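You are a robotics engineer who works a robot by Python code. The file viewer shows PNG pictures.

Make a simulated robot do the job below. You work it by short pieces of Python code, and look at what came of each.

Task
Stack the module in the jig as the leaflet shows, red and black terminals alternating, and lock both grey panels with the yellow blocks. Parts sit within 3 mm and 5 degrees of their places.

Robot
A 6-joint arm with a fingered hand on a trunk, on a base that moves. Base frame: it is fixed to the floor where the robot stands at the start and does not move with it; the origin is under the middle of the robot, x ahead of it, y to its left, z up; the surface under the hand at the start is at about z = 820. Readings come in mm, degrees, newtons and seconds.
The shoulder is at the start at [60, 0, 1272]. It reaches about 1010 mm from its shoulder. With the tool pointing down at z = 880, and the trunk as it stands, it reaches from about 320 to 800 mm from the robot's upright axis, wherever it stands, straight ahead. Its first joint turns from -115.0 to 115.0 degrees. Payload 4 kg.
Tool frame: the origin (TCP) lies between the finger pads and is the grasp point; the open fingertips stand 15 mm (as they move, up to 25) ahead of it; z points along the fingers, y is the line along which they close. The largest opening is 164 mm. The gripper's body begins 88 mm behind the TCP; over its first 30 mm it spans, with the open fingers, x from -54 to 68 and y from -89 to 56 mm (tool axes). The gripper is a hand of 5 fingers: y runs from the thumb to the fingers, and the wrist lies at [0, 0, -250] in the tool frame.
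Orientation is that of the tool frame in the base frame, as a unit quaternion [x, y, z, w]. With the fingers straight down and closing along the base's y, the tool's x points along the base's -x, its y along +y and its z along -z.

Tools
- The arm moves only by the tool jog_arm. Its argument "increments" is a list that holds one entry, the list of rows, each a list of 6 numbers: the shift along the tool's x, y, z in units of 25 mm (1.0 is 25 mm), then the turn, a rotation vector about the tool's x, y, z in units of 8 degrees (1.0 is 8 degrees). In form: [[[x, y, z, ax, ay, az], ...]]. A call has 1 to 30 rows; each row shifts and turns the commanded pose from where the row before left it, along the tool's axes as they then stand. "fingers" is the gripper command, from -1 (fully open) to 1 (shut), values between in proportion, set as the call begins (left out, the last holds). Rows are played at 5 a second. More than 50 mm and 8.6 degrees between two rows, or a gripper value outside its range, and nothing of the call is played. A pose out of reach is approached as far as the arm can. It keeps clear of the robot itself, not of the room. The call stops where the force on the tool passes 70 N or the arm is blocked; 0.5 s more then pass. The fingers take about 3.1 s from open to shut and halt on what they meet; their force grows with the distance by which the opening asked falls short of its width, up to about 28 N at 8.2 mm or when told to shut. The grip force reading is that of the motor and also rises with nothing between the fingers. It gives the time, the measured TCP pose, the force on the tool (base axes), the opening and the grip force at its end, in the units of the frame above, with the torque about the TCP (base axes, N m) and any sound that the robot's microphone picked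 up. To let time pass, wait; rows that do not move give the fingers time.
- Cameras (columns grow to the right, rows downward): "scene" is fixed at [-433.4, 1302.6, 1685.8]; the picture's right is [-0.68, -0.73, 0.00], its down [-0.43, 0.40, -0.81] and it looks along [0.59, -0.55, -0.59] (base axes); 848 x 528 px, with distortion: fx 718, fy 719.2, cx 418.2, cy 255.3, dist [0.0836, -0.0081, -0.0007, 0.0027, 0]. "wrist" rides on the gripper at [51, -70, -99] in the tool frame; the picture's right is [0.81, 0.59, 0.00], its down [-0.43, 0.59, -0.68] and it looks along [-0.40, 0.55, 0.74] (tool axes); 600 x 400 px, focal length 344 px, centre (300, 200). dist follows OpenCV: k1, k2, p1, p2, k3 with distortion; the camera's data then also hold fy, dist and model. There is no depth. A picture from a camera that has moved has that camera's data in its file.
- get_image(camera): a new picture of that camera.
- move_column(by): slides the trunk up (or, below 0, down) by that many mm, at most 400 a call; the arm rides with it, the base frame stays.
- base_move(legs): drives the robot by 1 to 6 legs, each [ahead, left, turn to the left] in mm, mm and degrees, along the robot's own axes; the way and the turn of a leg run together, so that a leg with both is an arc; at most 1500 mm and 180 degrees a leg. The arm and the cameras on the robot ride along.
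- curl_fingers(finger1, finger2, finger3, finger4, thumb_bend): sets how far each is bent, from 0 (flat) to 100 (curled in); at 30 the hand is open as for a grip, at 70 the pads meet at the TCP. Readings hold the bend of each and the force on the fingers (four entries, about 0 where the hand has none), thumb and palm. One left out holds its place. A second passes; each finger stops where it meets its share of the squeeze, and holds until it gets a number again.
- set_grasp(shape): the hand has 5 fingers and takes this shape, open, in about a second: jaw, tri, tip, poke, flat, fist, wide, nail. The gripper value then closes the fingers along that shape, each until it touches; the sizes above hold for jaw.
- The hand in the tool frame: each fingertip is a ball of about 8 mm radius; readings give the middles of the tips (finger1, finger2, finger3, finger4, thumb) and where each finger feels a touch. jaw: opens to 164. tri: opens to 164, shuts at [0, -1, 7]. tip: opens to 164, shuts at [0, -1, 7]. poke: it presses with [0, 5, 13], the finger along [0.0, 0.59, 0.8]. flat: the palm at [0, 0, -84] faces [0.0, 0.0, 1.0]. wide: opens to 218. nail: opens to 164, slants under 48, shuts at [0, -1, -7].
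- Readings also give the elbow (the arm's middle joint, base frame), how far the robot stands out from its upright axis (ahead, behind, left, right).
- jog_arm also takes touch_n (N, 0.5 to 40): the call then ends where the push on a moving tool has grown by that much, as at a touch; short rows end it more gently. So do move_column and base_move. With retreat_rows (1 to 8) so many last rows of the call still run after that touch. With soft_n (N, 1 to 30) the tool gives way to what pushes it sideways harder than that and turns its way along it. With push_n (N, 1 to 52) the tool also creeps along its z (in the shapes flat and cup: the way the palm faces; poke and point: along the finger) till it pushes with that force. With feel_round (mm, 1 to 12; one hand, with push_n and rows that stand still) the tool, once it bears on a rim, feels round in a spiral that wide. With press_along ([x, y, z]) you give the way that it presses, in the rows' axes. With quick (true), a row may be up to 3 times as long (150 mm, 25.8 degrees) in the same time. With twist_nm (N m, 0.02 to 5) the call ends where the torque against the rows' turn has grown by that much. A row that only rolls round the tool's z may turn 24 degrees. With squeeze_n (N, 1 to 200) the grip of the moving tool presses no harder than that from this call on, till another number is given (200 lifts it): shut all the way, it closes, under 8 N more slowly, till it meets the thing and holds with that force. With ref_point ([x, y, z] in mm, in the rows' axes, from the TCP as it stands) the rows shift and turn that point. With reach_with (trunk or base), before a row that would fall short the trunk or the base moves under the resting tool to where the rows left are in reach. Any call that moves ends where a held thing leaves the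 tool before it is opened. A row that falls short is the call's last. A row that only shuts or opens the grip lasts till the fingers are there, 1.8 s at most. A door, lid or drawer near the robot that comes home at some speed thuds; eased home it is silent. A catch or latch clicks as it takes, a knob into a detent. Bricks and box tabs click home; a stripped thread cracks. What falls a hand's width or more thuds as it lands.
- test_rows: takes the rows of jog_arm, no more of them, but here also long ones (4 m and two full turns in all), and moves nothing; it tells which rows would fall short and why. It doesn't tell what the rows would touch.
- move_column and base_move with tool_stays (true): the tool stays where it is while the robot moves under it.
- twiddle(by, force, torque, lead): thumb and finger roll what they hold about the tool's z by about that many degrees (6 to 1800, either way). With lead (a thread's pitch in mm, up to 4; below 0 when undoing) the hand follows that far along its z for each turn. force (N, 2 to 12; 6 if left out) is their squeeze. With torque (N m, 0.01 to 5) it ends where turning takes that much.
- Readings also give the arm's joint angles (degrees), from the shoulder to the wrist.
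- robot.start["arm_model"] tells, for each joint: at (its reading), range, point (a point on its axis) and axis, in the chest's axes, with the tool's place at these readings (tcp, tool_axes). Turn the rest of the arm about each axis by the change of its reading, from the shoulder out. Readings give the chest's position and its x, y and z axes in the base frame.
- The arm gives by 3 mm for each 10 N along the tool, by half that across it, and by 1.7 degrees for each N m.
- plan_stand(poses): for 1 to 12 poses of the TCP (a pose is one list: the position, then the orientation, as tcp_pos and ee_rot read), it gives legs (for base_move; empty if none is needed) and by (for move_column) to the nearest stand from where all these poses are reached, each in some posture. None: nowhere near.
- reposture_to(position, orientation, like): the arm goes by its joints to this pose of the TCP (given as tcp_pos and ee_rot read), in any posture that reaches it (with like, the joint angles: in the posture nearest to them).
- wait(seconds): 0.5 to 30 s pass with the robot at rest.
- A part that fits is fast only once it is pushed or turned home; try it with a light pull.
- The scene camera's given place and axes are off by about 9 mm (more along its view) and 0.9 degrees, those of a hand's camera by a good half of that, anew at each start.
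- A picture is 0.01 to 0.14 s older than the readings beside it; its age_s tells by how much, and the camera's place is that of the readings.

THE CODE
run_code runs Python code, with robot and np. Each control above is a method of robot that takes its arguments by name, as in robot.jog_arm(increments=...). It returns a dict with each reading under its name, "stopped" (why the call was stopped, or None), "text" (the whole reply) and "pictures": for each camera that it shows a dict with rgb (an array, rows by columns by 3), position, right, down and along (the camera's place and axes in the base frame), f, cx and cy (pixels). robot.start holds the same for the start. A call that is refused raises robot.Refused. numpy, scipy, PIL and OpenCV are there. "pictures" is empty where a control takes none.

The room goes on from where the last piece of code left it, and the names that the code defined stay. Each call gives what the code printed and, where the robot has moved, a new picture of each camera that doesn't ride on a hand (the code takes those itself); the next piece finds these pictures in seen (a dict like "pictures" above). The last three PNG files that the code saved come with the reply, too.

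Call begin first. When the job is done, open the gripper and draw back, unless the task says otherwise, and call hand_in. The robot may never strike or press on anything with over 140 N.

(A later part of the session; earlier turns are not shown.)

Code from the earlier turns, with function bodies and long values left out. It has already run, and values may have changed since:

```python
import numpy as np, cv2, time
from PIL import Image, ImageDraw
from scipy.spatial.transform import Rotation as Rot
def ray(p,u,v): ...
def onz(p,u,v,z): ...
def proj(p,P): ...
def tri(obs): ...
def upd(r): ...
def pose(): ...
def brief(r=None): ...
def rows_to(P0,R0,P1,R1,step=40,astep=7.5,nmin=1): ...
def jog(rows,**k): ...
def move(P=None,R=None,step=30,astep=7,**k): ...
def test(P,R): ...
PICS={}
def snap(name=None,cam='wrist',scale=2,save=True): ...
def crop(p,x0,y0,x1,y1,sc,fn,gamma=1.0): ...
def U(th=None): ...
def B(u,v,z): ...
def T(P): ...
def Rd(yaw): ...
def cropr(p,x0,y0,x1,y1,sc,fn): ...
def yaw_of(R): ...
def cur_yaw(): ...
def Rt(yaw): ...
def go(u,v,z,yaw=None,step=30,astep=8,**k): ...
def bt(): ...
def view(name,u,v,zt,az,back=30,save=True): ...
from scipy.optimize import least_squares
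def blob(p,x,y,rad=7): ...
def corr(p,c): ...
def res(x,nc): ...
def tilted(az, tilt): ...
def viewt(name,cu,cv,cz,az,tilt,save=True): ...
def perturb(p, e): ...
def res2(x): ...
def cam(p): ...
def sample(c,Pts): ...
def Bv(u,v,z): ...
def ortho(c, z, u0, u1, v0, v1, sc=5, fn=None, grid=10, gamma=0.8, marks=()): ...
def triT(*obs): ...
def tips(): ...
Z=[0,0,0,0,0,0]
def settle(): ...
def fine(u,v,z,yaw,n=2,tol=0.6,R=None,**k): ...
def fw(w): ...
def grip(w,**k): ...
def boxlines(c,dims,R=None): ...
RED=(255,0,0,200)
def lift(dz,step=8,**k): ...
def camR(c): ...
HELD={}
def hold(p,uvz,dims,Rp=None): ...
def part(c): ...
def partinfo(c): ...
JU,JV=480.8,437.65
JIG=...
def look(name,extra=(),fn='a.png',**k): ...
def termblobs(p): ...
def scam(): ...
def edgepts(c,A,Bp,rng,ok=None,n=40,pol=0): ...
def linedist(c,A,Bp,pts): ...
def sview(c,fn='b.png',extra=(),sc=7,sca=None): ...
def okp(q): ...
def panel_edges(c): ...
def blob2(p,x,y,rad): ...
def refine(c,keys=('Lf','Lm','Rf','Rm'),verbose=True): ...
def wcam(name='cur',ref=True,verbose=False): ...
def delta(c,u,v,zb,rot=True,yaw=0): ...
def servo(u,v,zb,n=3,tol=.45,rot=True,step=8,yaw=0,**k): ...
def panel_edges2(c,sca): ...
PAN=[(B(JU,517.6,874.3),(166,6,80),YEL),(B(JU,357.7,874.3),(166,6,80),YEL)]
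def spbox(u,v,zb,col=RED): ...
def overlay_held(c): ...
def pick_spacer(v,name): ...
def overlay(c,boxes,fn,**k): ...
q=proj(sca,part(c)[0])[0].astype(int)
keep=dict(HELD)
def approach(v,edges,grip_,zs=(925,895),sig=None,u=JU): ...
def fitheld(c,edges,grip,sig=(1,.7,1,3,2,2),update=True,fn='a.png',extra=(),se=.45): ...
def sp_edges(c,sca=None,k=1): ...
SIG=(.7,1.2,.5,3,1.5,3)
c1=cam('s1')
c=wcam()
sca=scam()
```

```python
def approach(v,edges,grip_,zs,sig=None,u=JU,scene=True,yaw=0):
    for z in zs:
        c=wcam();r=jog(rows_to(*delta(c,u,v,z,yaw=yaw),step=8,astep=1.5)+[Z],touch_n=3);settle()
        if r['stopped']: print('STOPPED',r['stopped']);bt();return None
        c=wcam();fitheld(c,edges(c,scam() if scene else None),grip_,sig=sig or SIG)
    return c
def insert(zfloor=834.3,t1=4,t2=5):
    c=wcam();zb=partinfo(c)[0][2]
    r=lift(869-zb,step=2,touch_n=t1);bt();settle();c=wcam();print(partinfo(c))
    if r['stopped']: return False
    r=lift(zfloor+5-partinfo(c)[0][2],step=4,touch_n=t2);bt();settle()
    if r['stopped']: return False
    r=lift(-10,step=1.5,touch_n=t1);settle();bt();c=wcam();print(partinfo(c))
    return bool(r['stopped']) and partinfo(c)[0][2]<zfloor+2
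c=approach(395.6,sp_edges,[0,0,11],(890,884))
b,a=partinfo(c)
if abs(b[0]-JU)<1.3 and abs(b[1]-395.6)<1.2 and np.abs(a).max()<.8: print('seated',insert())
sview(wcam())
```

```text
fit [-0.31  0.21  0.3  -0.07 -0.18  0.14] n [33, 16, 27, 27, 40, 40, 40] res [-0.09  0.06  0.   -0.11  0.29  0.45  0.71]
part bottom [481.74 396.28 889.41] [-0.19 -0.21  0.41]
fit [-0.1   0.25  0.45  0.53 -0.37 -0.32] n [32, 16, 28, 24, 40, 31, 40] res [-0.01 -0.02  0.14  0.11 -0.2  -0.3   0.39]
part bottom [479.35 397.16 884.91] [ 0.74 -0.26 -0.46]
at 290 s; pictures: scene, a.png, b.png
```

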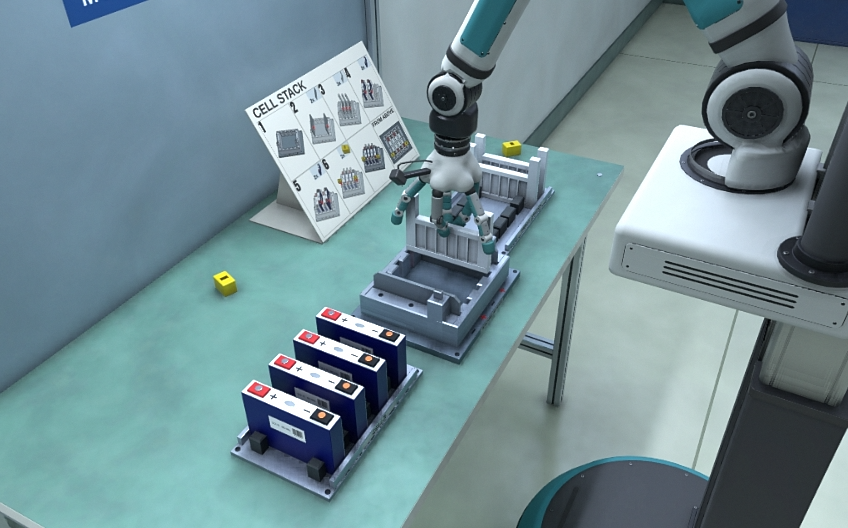

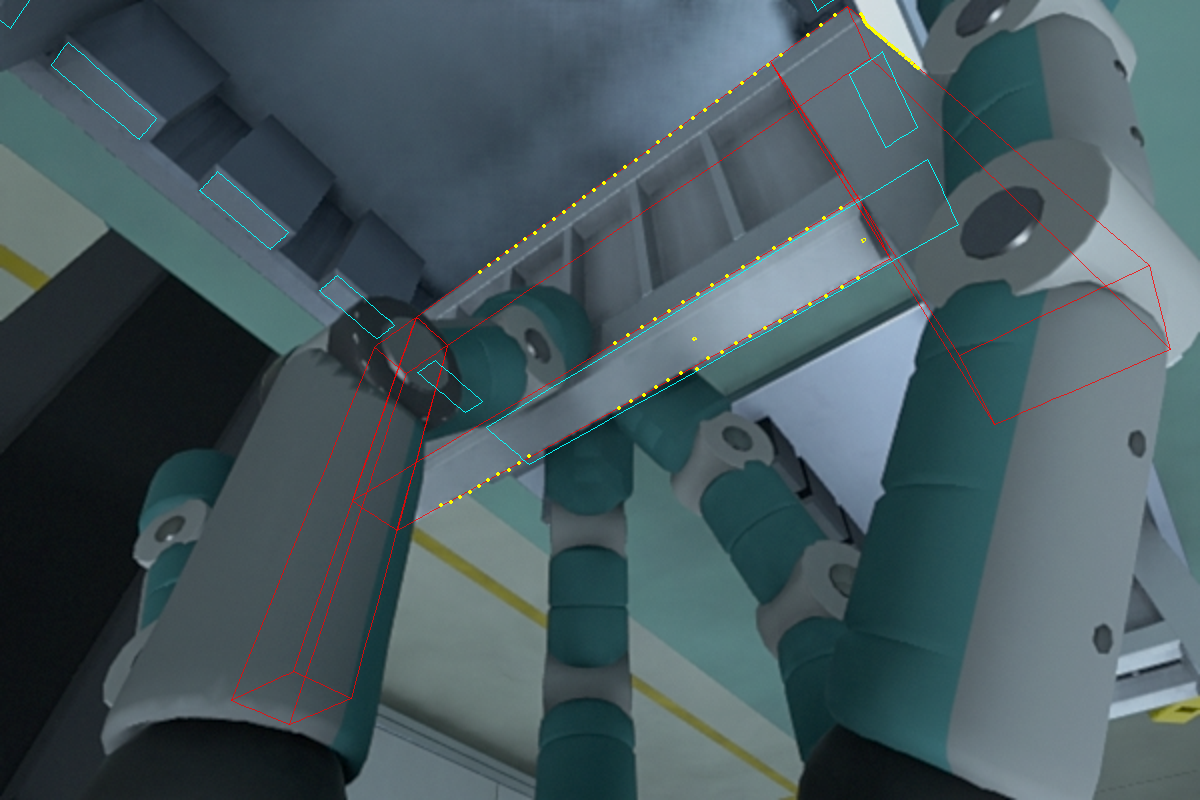

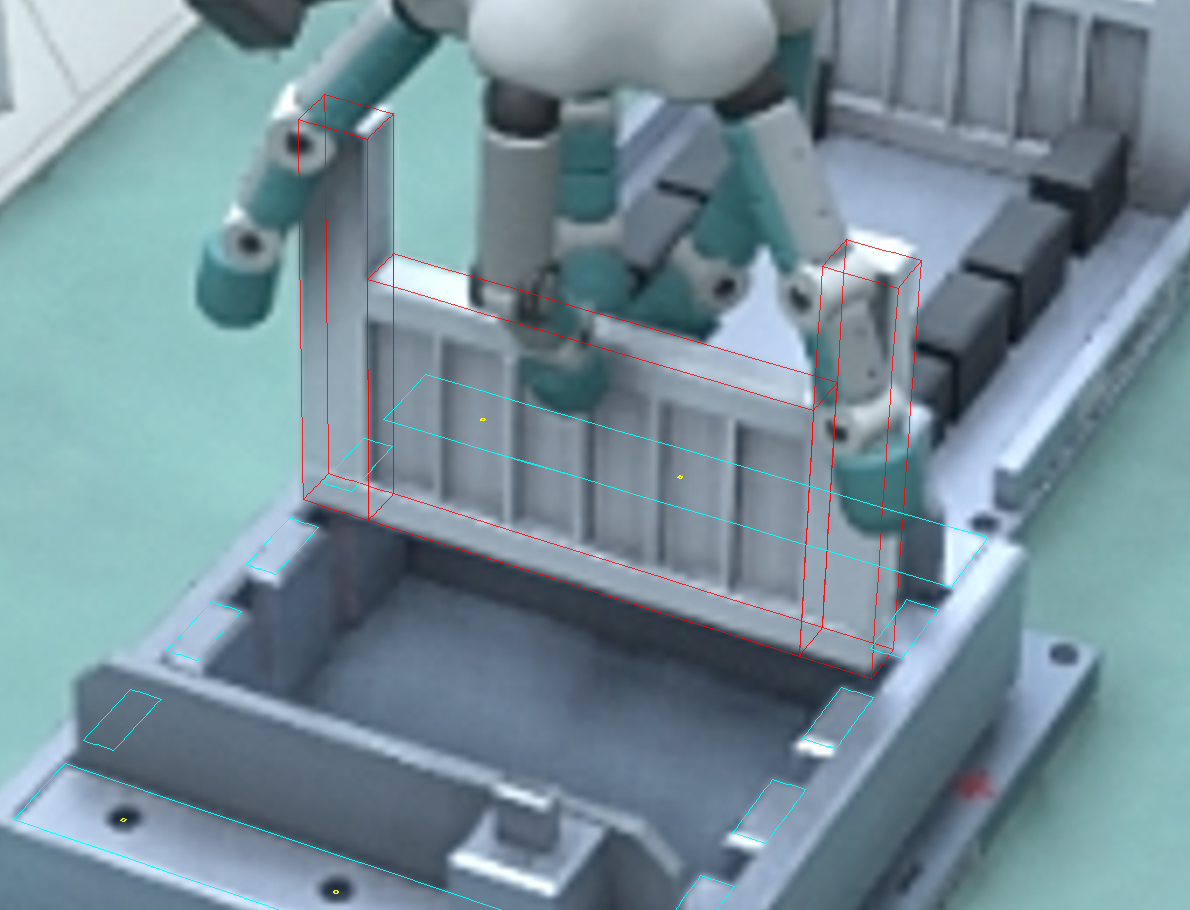

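```python
CT=np.mean([p['tcp'][1].inv().apply(p['position']-p['tcp'][0]) for p in PICS.values()],0);print(CT)
def wcam(name='cur',ref=True,verbose=False):
    p=snap(name,save=False);P,R=p['tcp'];p['position']=(p['position']+P+R.apply(CT))/2
    c=cam(p);return refine(c,verbose=verbose) if ref else c
def nudge(u,v,z,gain=.75,yaw=0):
    c=wcam();b,a=partinfo(c)
    P0,R0_,P1,R1=delta(c,b[0]+(u-b[0])*gain,b[1]+(v-b[1])*gain,z,rot=np.abs(a-[0,0,yaw]).max()>.45,yaw=yaw)
    r=jog(rows_to(P0,R0_,P1,R1,step=2,astep=.7)+[Z],touch_n=3);settle();c=wcam();print('nudge',r['stopped'],*partinfo(c));return c
def good(c,v,u=JU): 
    b,a=partinfo(c);return abs(b[0]-u)<1.3 and abs(b[1]-v)<1.2 and np.abs(a).max()<.8
c=nudge(JU,395.6,883)
if not good(c,395.6): c=nudge(JU,395.6,882)
if good(c,395.6): print('seated',insert())
sview(wcam())
```

```text
[ 50.7  -69.43 -99.13]
nudge None [480.69 395.04 883.09] [-0.    0.11  0.03]
t 293.5 stop None uvz [479.05 391.78 943.6 ] yaw -181.17 tilt [0.55 0.48] Fuvz [-0.26 -0.44 -0.4 ] Tq [0.   0.   0.03] w 10.8 gf 13.9 ff [0.0, 10.2, 6.4, 0.0, 16.4, 0.1] 
(array([479.7 , 394.83, 868.75]), array([-0.05,  0.03,  0.06]))
t 296.1 stop None uvz [480.32 391.77 916.4 ] yaw -181.17 tilt [0.44 0.5 ] Fuvz [-1.84  2.33 -1.  ] Tq [ 0.05 -0.01 -0.02] w 10.1 gf 13.8 ff [0.0, 9.8, 6.1, 0.0, 17.8, 0.1] 
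t 298.9 stop None uvz [480.8  392.55 909.9 ] yaw -181.17 tilt [0.55 0.48] Fuvz [-0.48  1.48  0.67] Tq [ 0.02 -0.01 -0.01] w 9.2 gf 13.5 ff [0.1, 10.2, 6.8, 0.0, 17.4, 0.0] 
(array([481.33, 395.83, 834.33]), array([0.08, 0.12, 0.08]))
seated True
at 299 s; pictures: scene, b.png
```

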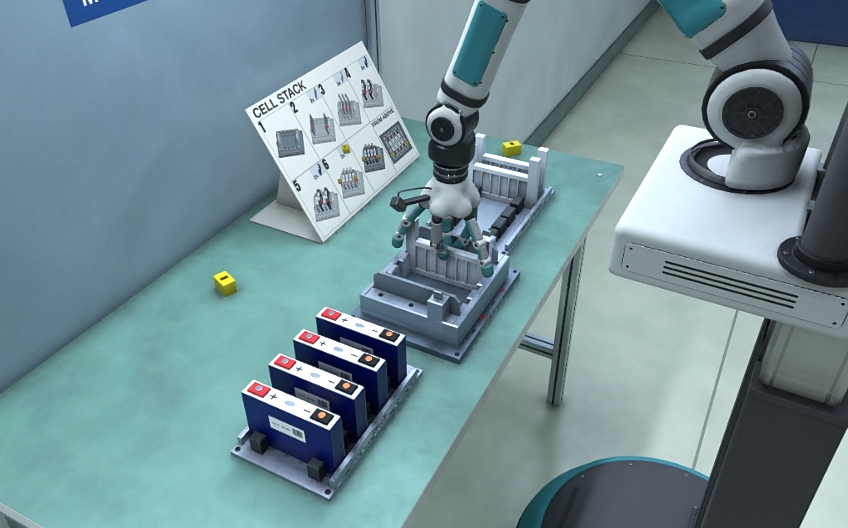

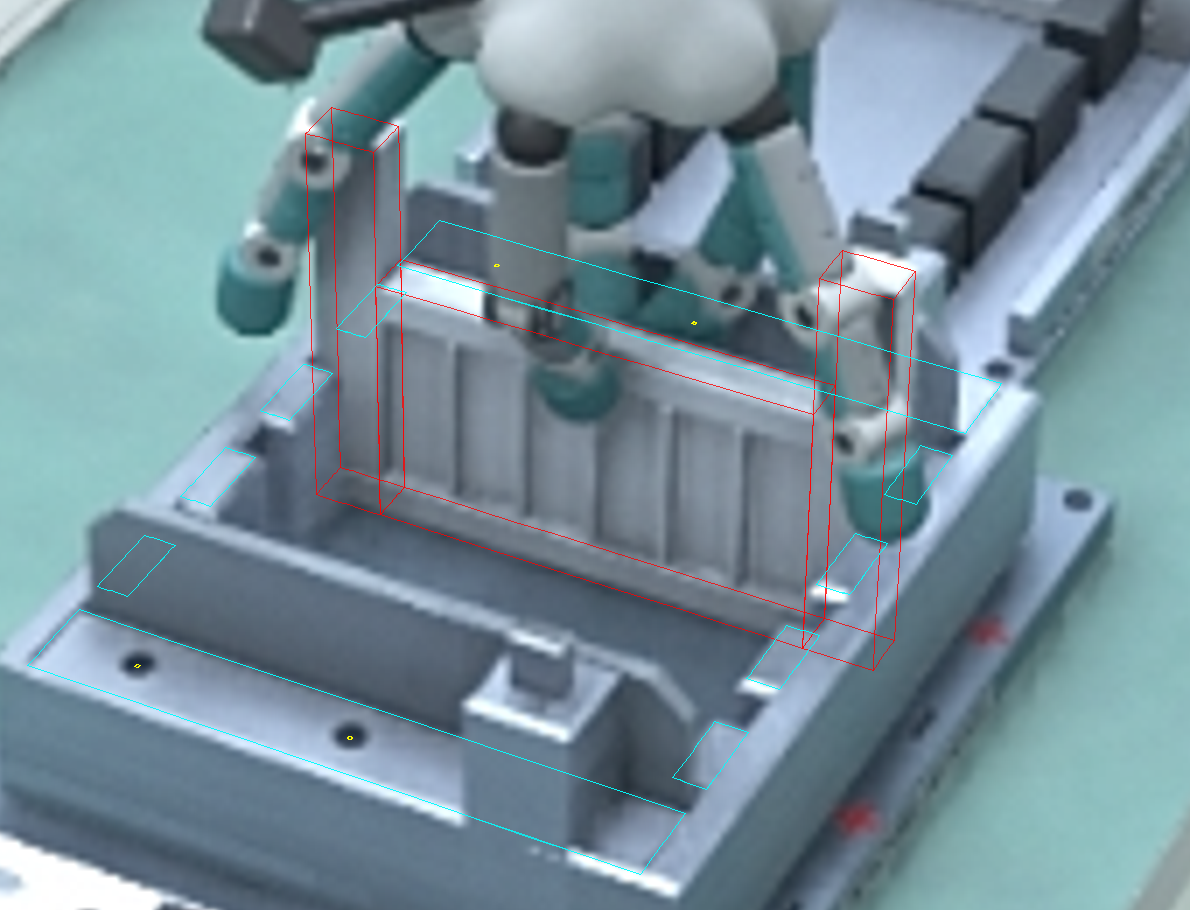

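```python
def release(w,up=120):
    grip(w);bt()
    r=lift(24,step=4,touch_n=4)
    if r['stopped']: print('STOP on lift');bt();return False
    r=lift(40,step=8,touch_n=4)
    if r['stopped']: print('STOP on lift');bt();return False
    lift(up-64,step=20);settle();bt();return True
if release(23):
    c=wcam();overlay(c,PAN+JIG+spbox(JU,395.6,834.3),'c.png')
    grip(29)
    go(510.4,73.2,1030,-180);settle();fine(510.4,73.2,975,-180);bt()
    if pick_spacer(74.2,'s2'):
        lift(35,step=6);bt();lift(90,step=15);settle()
        go(JU,436,1035,-180,step=20);settle();bt();tips()
        c=wcam();sca=scam();fitheld(c,sp_edges(c,None,2.5),[0,0,11],sig=SIG);fitheld(c,sp_edges(c,sca,1),[0,0,11],sig=SIG);sview(c,sca=sca)
```

```text
t 301.5 stop None uvz [481.04 395.11 912.  ] yaw -181.17 tilt [ 0.56 -0.1 ] Fuvz [-0.49 10.6   5.2 ] Tq [-0.24  0.01 -0.1 ] w 22.8 gf 0.0 ff [0.1, 6.1, 6.5, 0.1, 0.1, 0.1] 
t 306.9 stop None uvz [ 481.33  392.26 1029.  ] yaw -181.17 tilt [0.53 0.37] Fuvz [ 0.08 -0.45 -0.14] Tq [-0.02 -0.    0.03] w 23.7 gf 0.0 ff [0.1, 0.0, 0.0, 0.1, 0.1, 0.0] 
t 315.1 stop None uvz [509.88  73.72 974.8 ] yaw -180.11 tilt [-0.13  0.6 ] Fuvz [ 0.07 -0.15 -0.03] Tq [ 0.    0.03 -0.02] w 29.0 gf 0.0 ff [0.0, 0.0, 0.0, 0.1, 0.0, 0.0] 
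t 321.0 stop None uvz [511.06  75.   905.8 ] yaw -180.36 tilt [-0.04 -0.23] Fuvz [ 0.39  0.12 -0.04] Tq [-0.02 -0.02  0.  ] w 29.0 gf 0.0 ff [0.0, 0.0, 0.1, 0.0, 0.0, 0.0] 
t 323.8 stop None uvz [510.93  74.94 905.6 ] yaw -180.36 tilt [-0.04 -0.23] Fuvz [ 0.1  -0.09  0.05] Tq [-0.04 -0.01 -0.02] w 11.7 gf 14.1 ff [0.0, 9.1, 6.4, 0.1, 14.7, 0.1] 
tri w 11.7 bend [25.0, 68.0, 68.0, 26.0, 67.0] tips [[92.3, -29.8, 4.2], [6.5, 11.3, 6.5], [-6.9, 11.1, 5.4], [-89.9, -29.1, 5.3], [0.2, -14.5, 6.5]]
t 325.5 stop None uvz [509.22  74.26 941.1 ] yaw -180.36 tilt [-0.04 -0.23] Fuvz [-0.19  0.38 -0.6 ] Tq [ 0.02 -0.04  0.  ] w 11.6 gf 13.8 ff [0.0, 8.6, 7.2, 0.0, 15.3, 0.2] 
t 332.9 stop None uvz [ 478.95  433.27 1035.7 ] yaw -179.89 tilt [-0.23  0.04] Fuvz [-0.21  0.21 -0.99] Tq [ 0.01 -0.01 -0.03] w 12.1 gf 14.0 ff [0.0, 8.9, 7.4, 0.0, 16.2, 0.1] 
tri w 12.1 bend [26.0, 68.0, 68.0, 27.0, 67.0] tips [[90.0, -29.3, 3.1], [8.5, 10.6, 6.7], [-8.1, 10.3, 5.8], [-89.1, -29.1, 4.8], [0.4, -13.8, 6.3]]
fit [ 0.71  2.49 -0.16 -0.16  2.12 -1.31] n [29, 14, 11, 25] res [-0.02 -0.23  0.01 -0.06]
part bottom [477.62 436.56 959.16] [-0.04  2.37 -0.77]
fit [-0.05  0.3   0.48 -0.19  0.11  0.11] n [26, 13, 12, 25, 40, 27, 34] res [-0.11  0.02 -0.07 -0.01 -0.52  0.76  0.9 ]
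part bottom [477.45 436.63 959.65] [-0.23  2.49 -0.65]
at 333 s; pictures: scene, c.png, a.png, b.png
```

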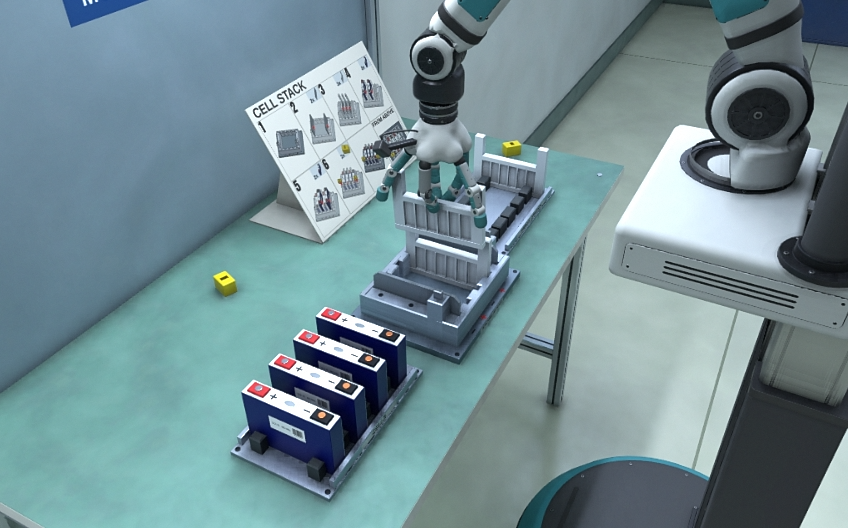

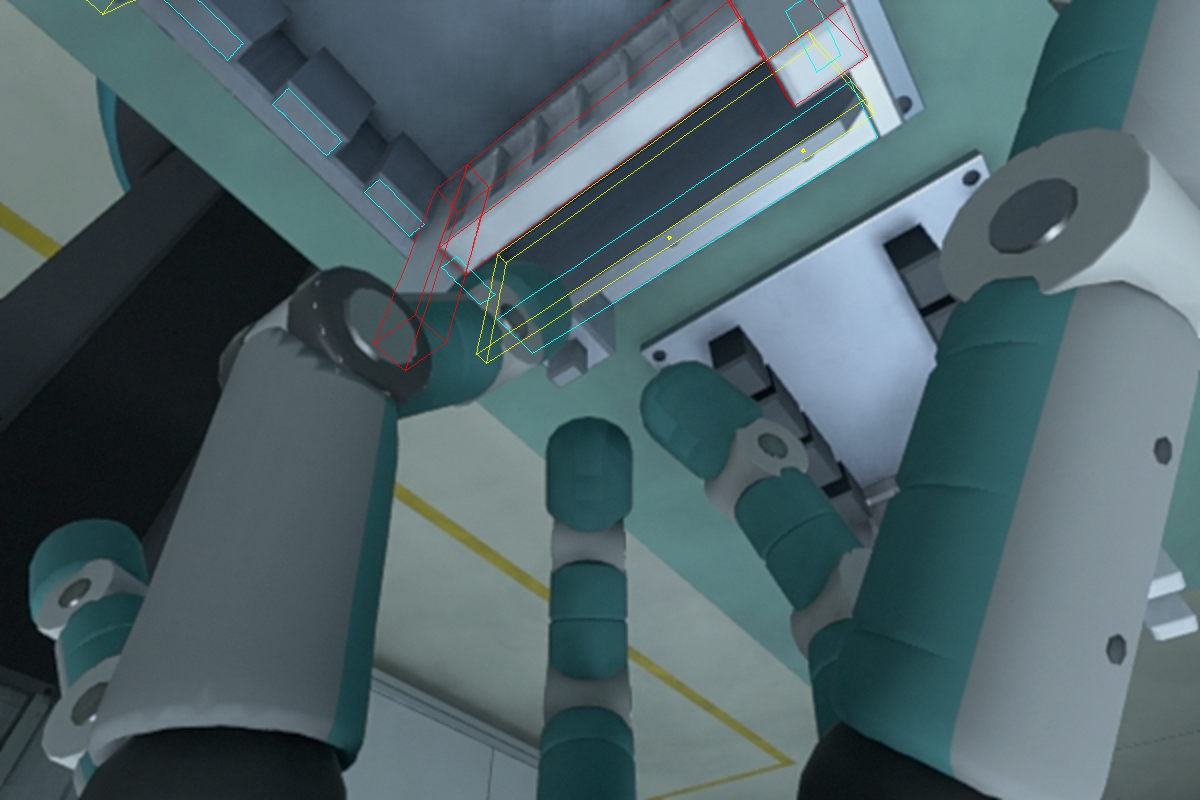

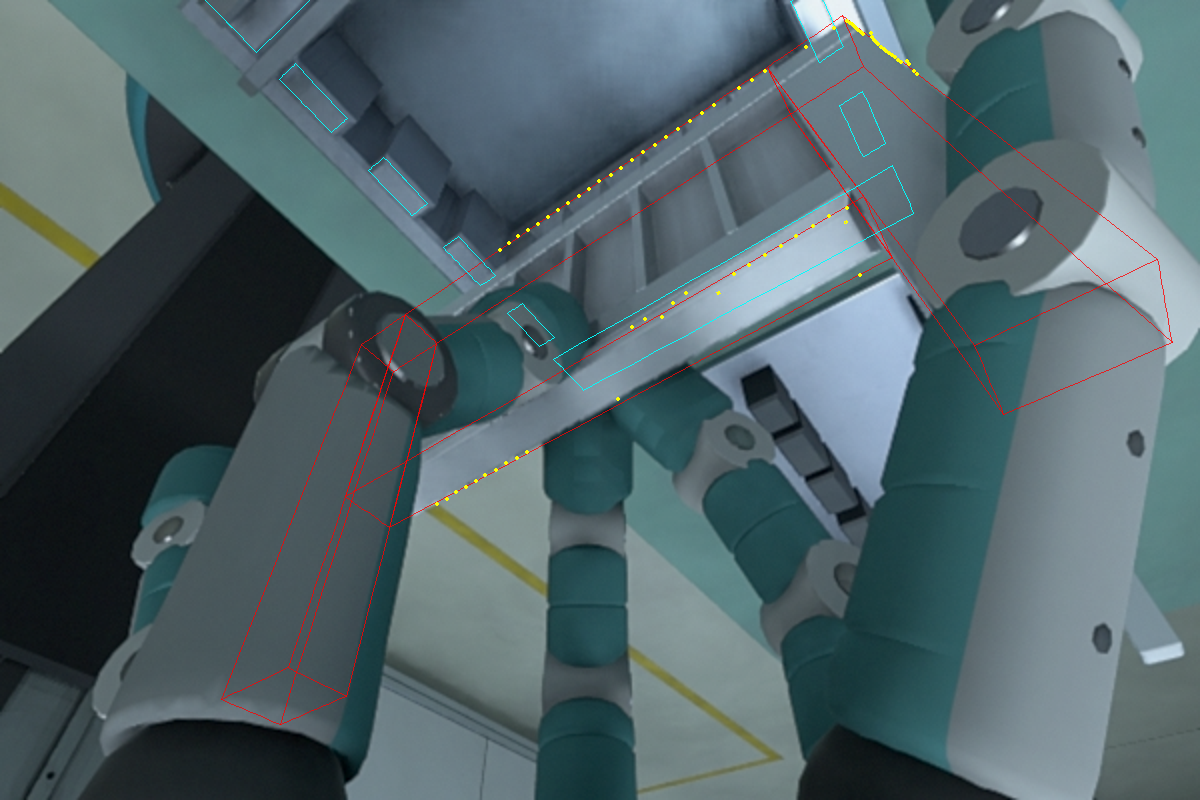

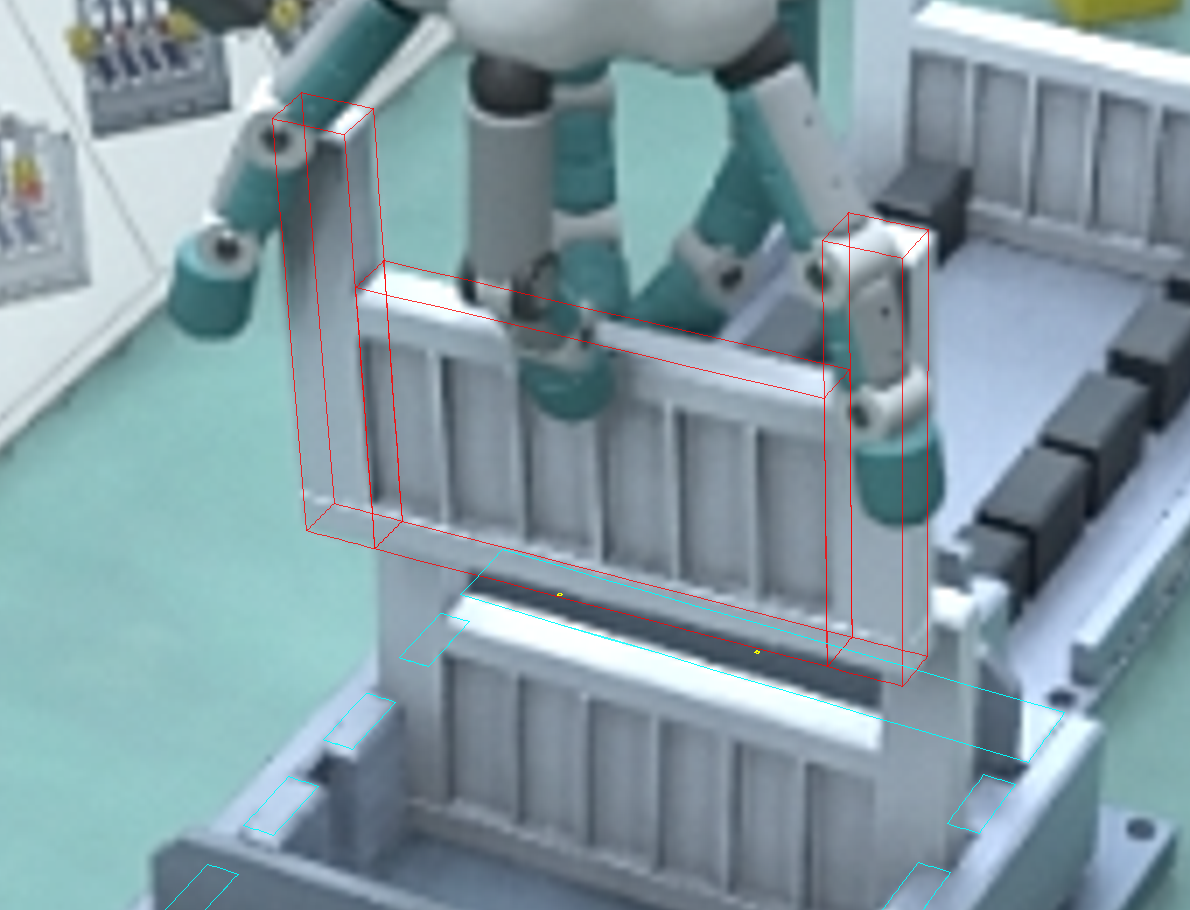

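```python
go(JU,436,985,-180,step=8,touch_n=3);settle();bt()
hold('s2',(510.4,74.2,828.2+59),(166,14,118))
c=wcam();sca=scam();fitheld(c,sp_edges(c,None,2.5),[0,0,11],sig=SIG);fitheld(c,sp_edges(c,sca,1),[0,0,11],sig=SIG);sview(c,sca=sca)
```

```text
t 335.8 stop None uvz [482.6 437.1 984.9] yaw -179.89 tilt [0.15 0.21] Fuvz [-0.04  0.03 -0.91] Tq [-0.03  0.   -0.02] w 11.9 gf 13.8 ff [0.0, 8.4, 7.4, 0.0, 15.7, 0.0] 
fit [-0.43  2.99 -0.46 -3.47  1.33  1.09] n [32, 1, 19, 27] res [-0.01 -0.02  0.02]
part bottom [481.14 436.96 908.53] [-3.12  1.18  1.51]
fit [-0.22  0.25  0.31 -0.17 -0.15  0.08] n [32, 15, 27, 30, 40, 32, 39] res [-0.1   0.01 -0.08 -0.08  0.1   0.3   0.5 ]
part bottom [481.11 437.02 908.84] [-3.28  1.03  1.6 ]
at 336 s; pictures: scene, a.png, b.png
```

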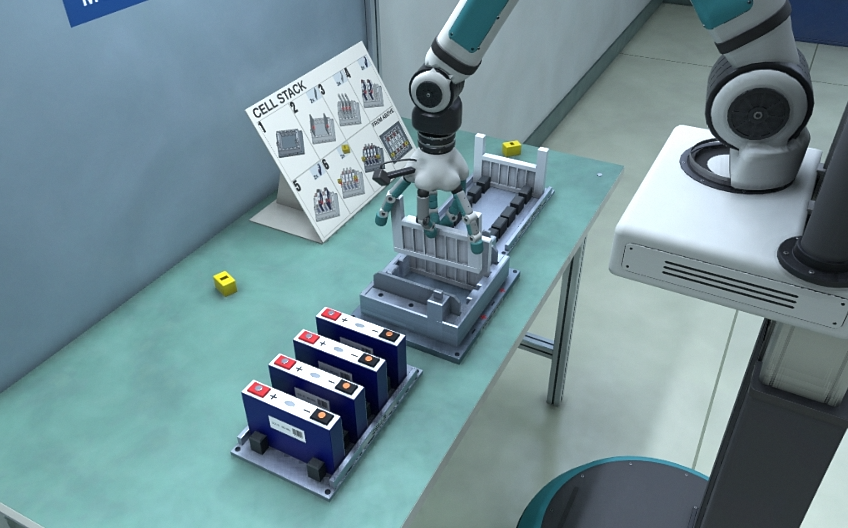

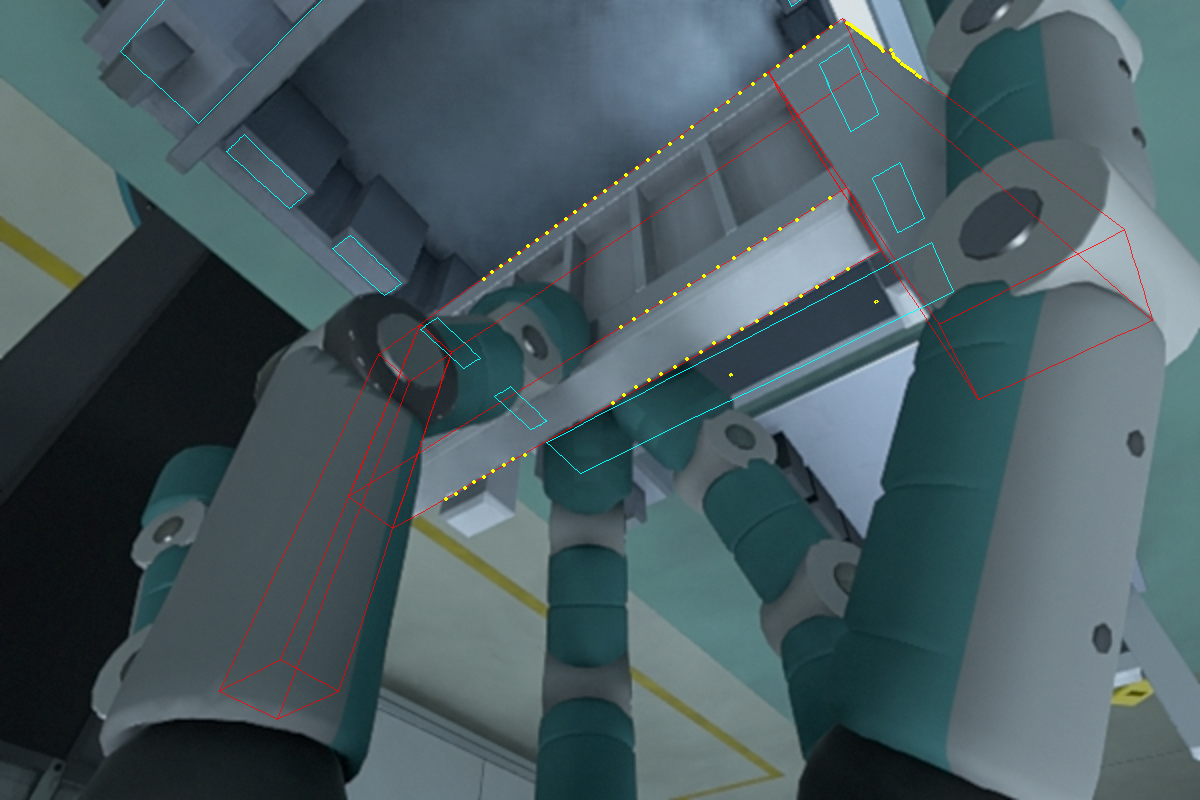

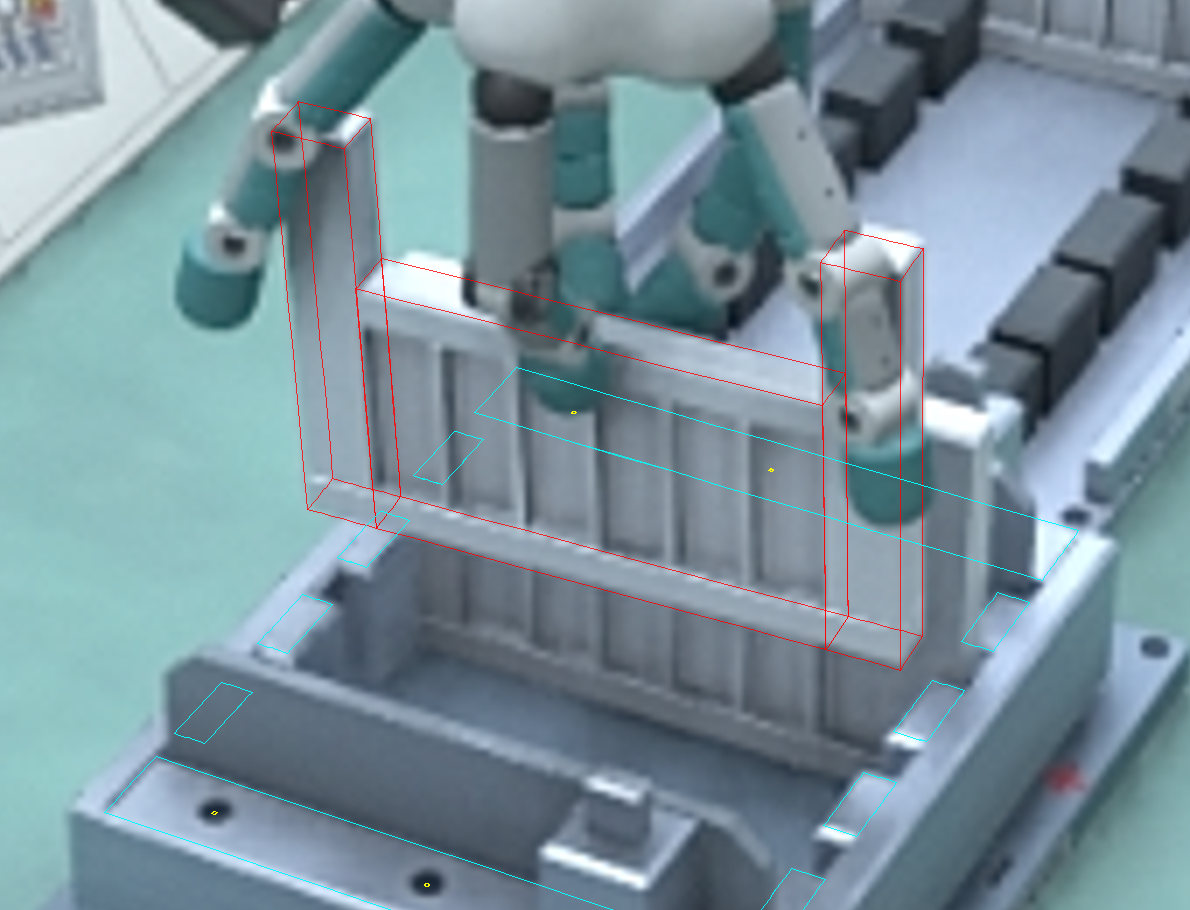

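```python
def align(v,edges,grip_,zs=(895,888),u=JU,**k):
    c=approach(v,edges,grip_,zs,u=u,**k)
    if c is None: return False
    c=nudge(u,v,884)
    for z in (883,882.5):
        if not good(c,v,u): c=nudge(u,v,z)
    return good(c,v,u)
def upright(yaw,piv=(0,0,6.5)):
    P,R=pose();R1=Rt(cur_yaw() if yaw is None else yaw);pv=P+R.apply(piv)
    r=jog(rows_to(P,R,pv-R1.apply(piv),R1,step=2,astep=.7)+[Z],touch_n=5);settle();bt()
if align(437.65,sp_edges,[0,0,11]):
    r=lift(-28,step=2,touch_n=4);settle();bt();print(partinfo(wcam()))
    if not r['stopped']:
        upright(None)
        r=lift(-16,step=3,touch_n=4);bt()
        if not r['stopped']: r=lift(-12,step=1.5,touch_n=4);bt();settle();bt();print(partinfo(wcam()))
sca=scam();overlay(sca,PAN+spbox(JU,437.65,834.3),'b.png',sc=7,roi=(350,170,520,330))
```

```text
fit [ 0.01  0.19  0.35 -0.03  0.02 -0.08] n [31, 15, 27, 29, 40, 39, 37] res [ 0.   -0.02  0.22  0.12 -0.8  -0.39  0.2 ]
part bottom [479.95 435.8  895.3 ] [-0.59 -0.08 -0.22]
fit [-0.13  0.05  0.1  -0.05 -0.    0.05] n [33, 15, 27, 30, 40, 31, 40] res [-0.01  0.11 -0.11 -0.09  0.2   0.5   0.29]
part bottom [482.79 438.54 888.37] [ 0.2  -0.1  -0.19]
nudge None [481.   438.71 883.83] [ 0.24 -0.11 -0.08]
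t 343.1 stop None uvz [483.37 435.35 949.6 ] yaw -181.46 tilt [1.48 3.69] Fuvz [ 2.01 -0.43  1.39] Tq [-0.04 -0.01 -0.01] w 12.3 gf 14.1 ff [0.0, 8.9, 7.3, 0.0, 15.9, 0.0] 
(array([483.16, 439.62, 873.91]), array([ 0.2 , -0.19, -0.12]))
at 343 s; pictures: scene, a.png, b.png
```

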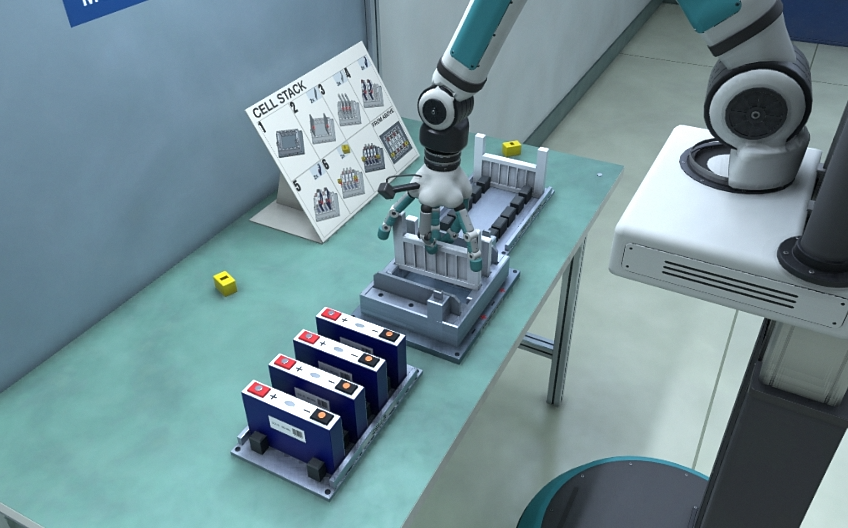

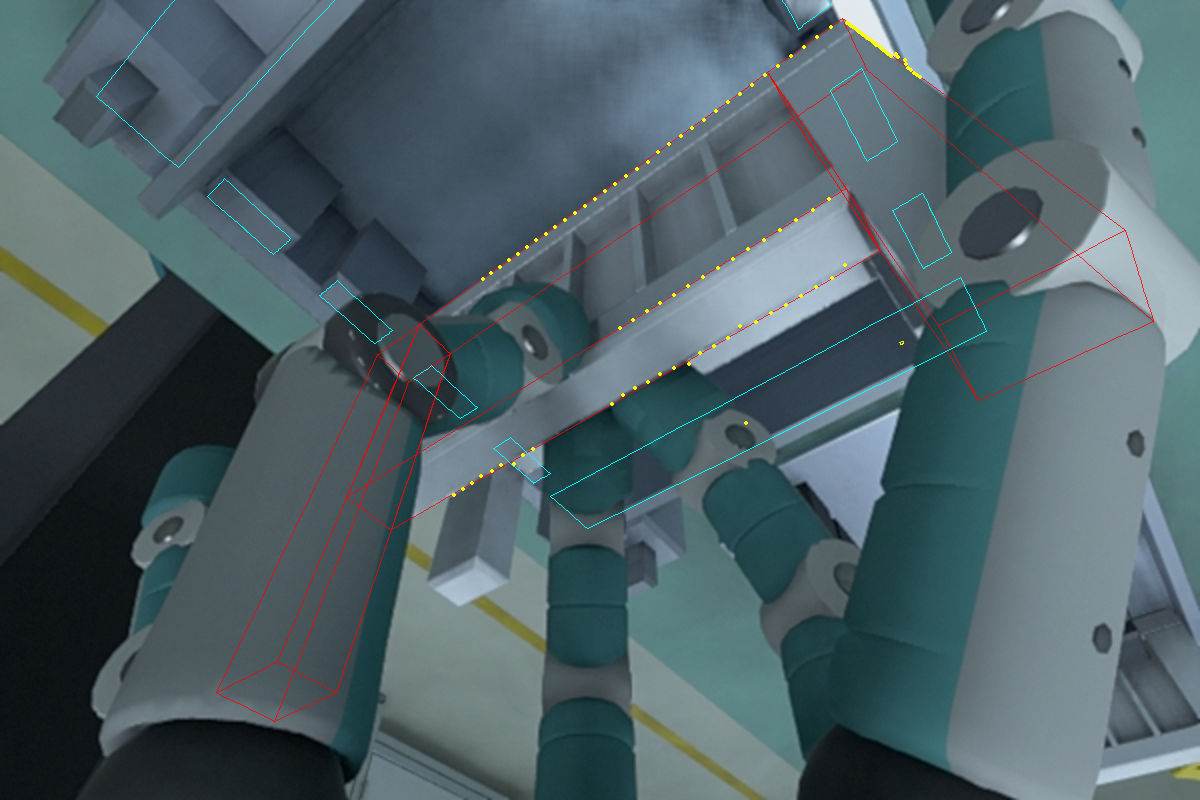

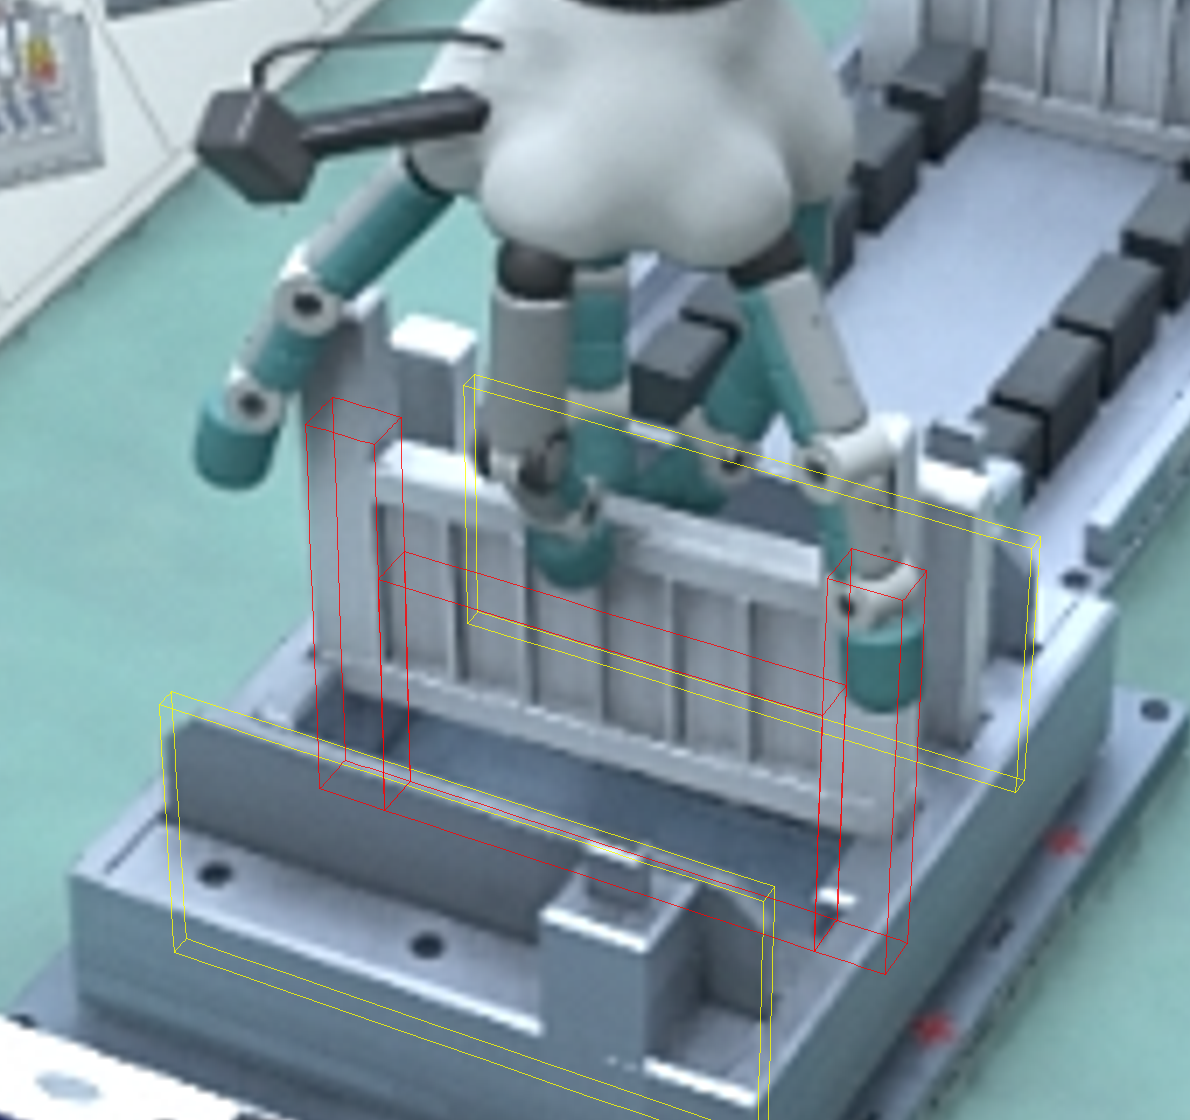

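```python
c=wcam();sca=scam();fitheld(c,sp_edges(c,sca,2),[0,0,11],sig=SIG);sview(c,sca=sca)
crop(c,340,0,480,90,9,'c.png',gamma=.7)
```

```text
fit [-0.04 -0.19  0.02 -1.12  1.7   0.24] n [32, 15, 28, 28, 40, 21, 39] res [-0.01  0.14 -0.07 -0.12  0.67  0.69  0.17]
part bottom [481.04 438.06 873.96] [-0.92  1.51  0.12]
at 343 s; pictures: a.png, b.png, c.png
```

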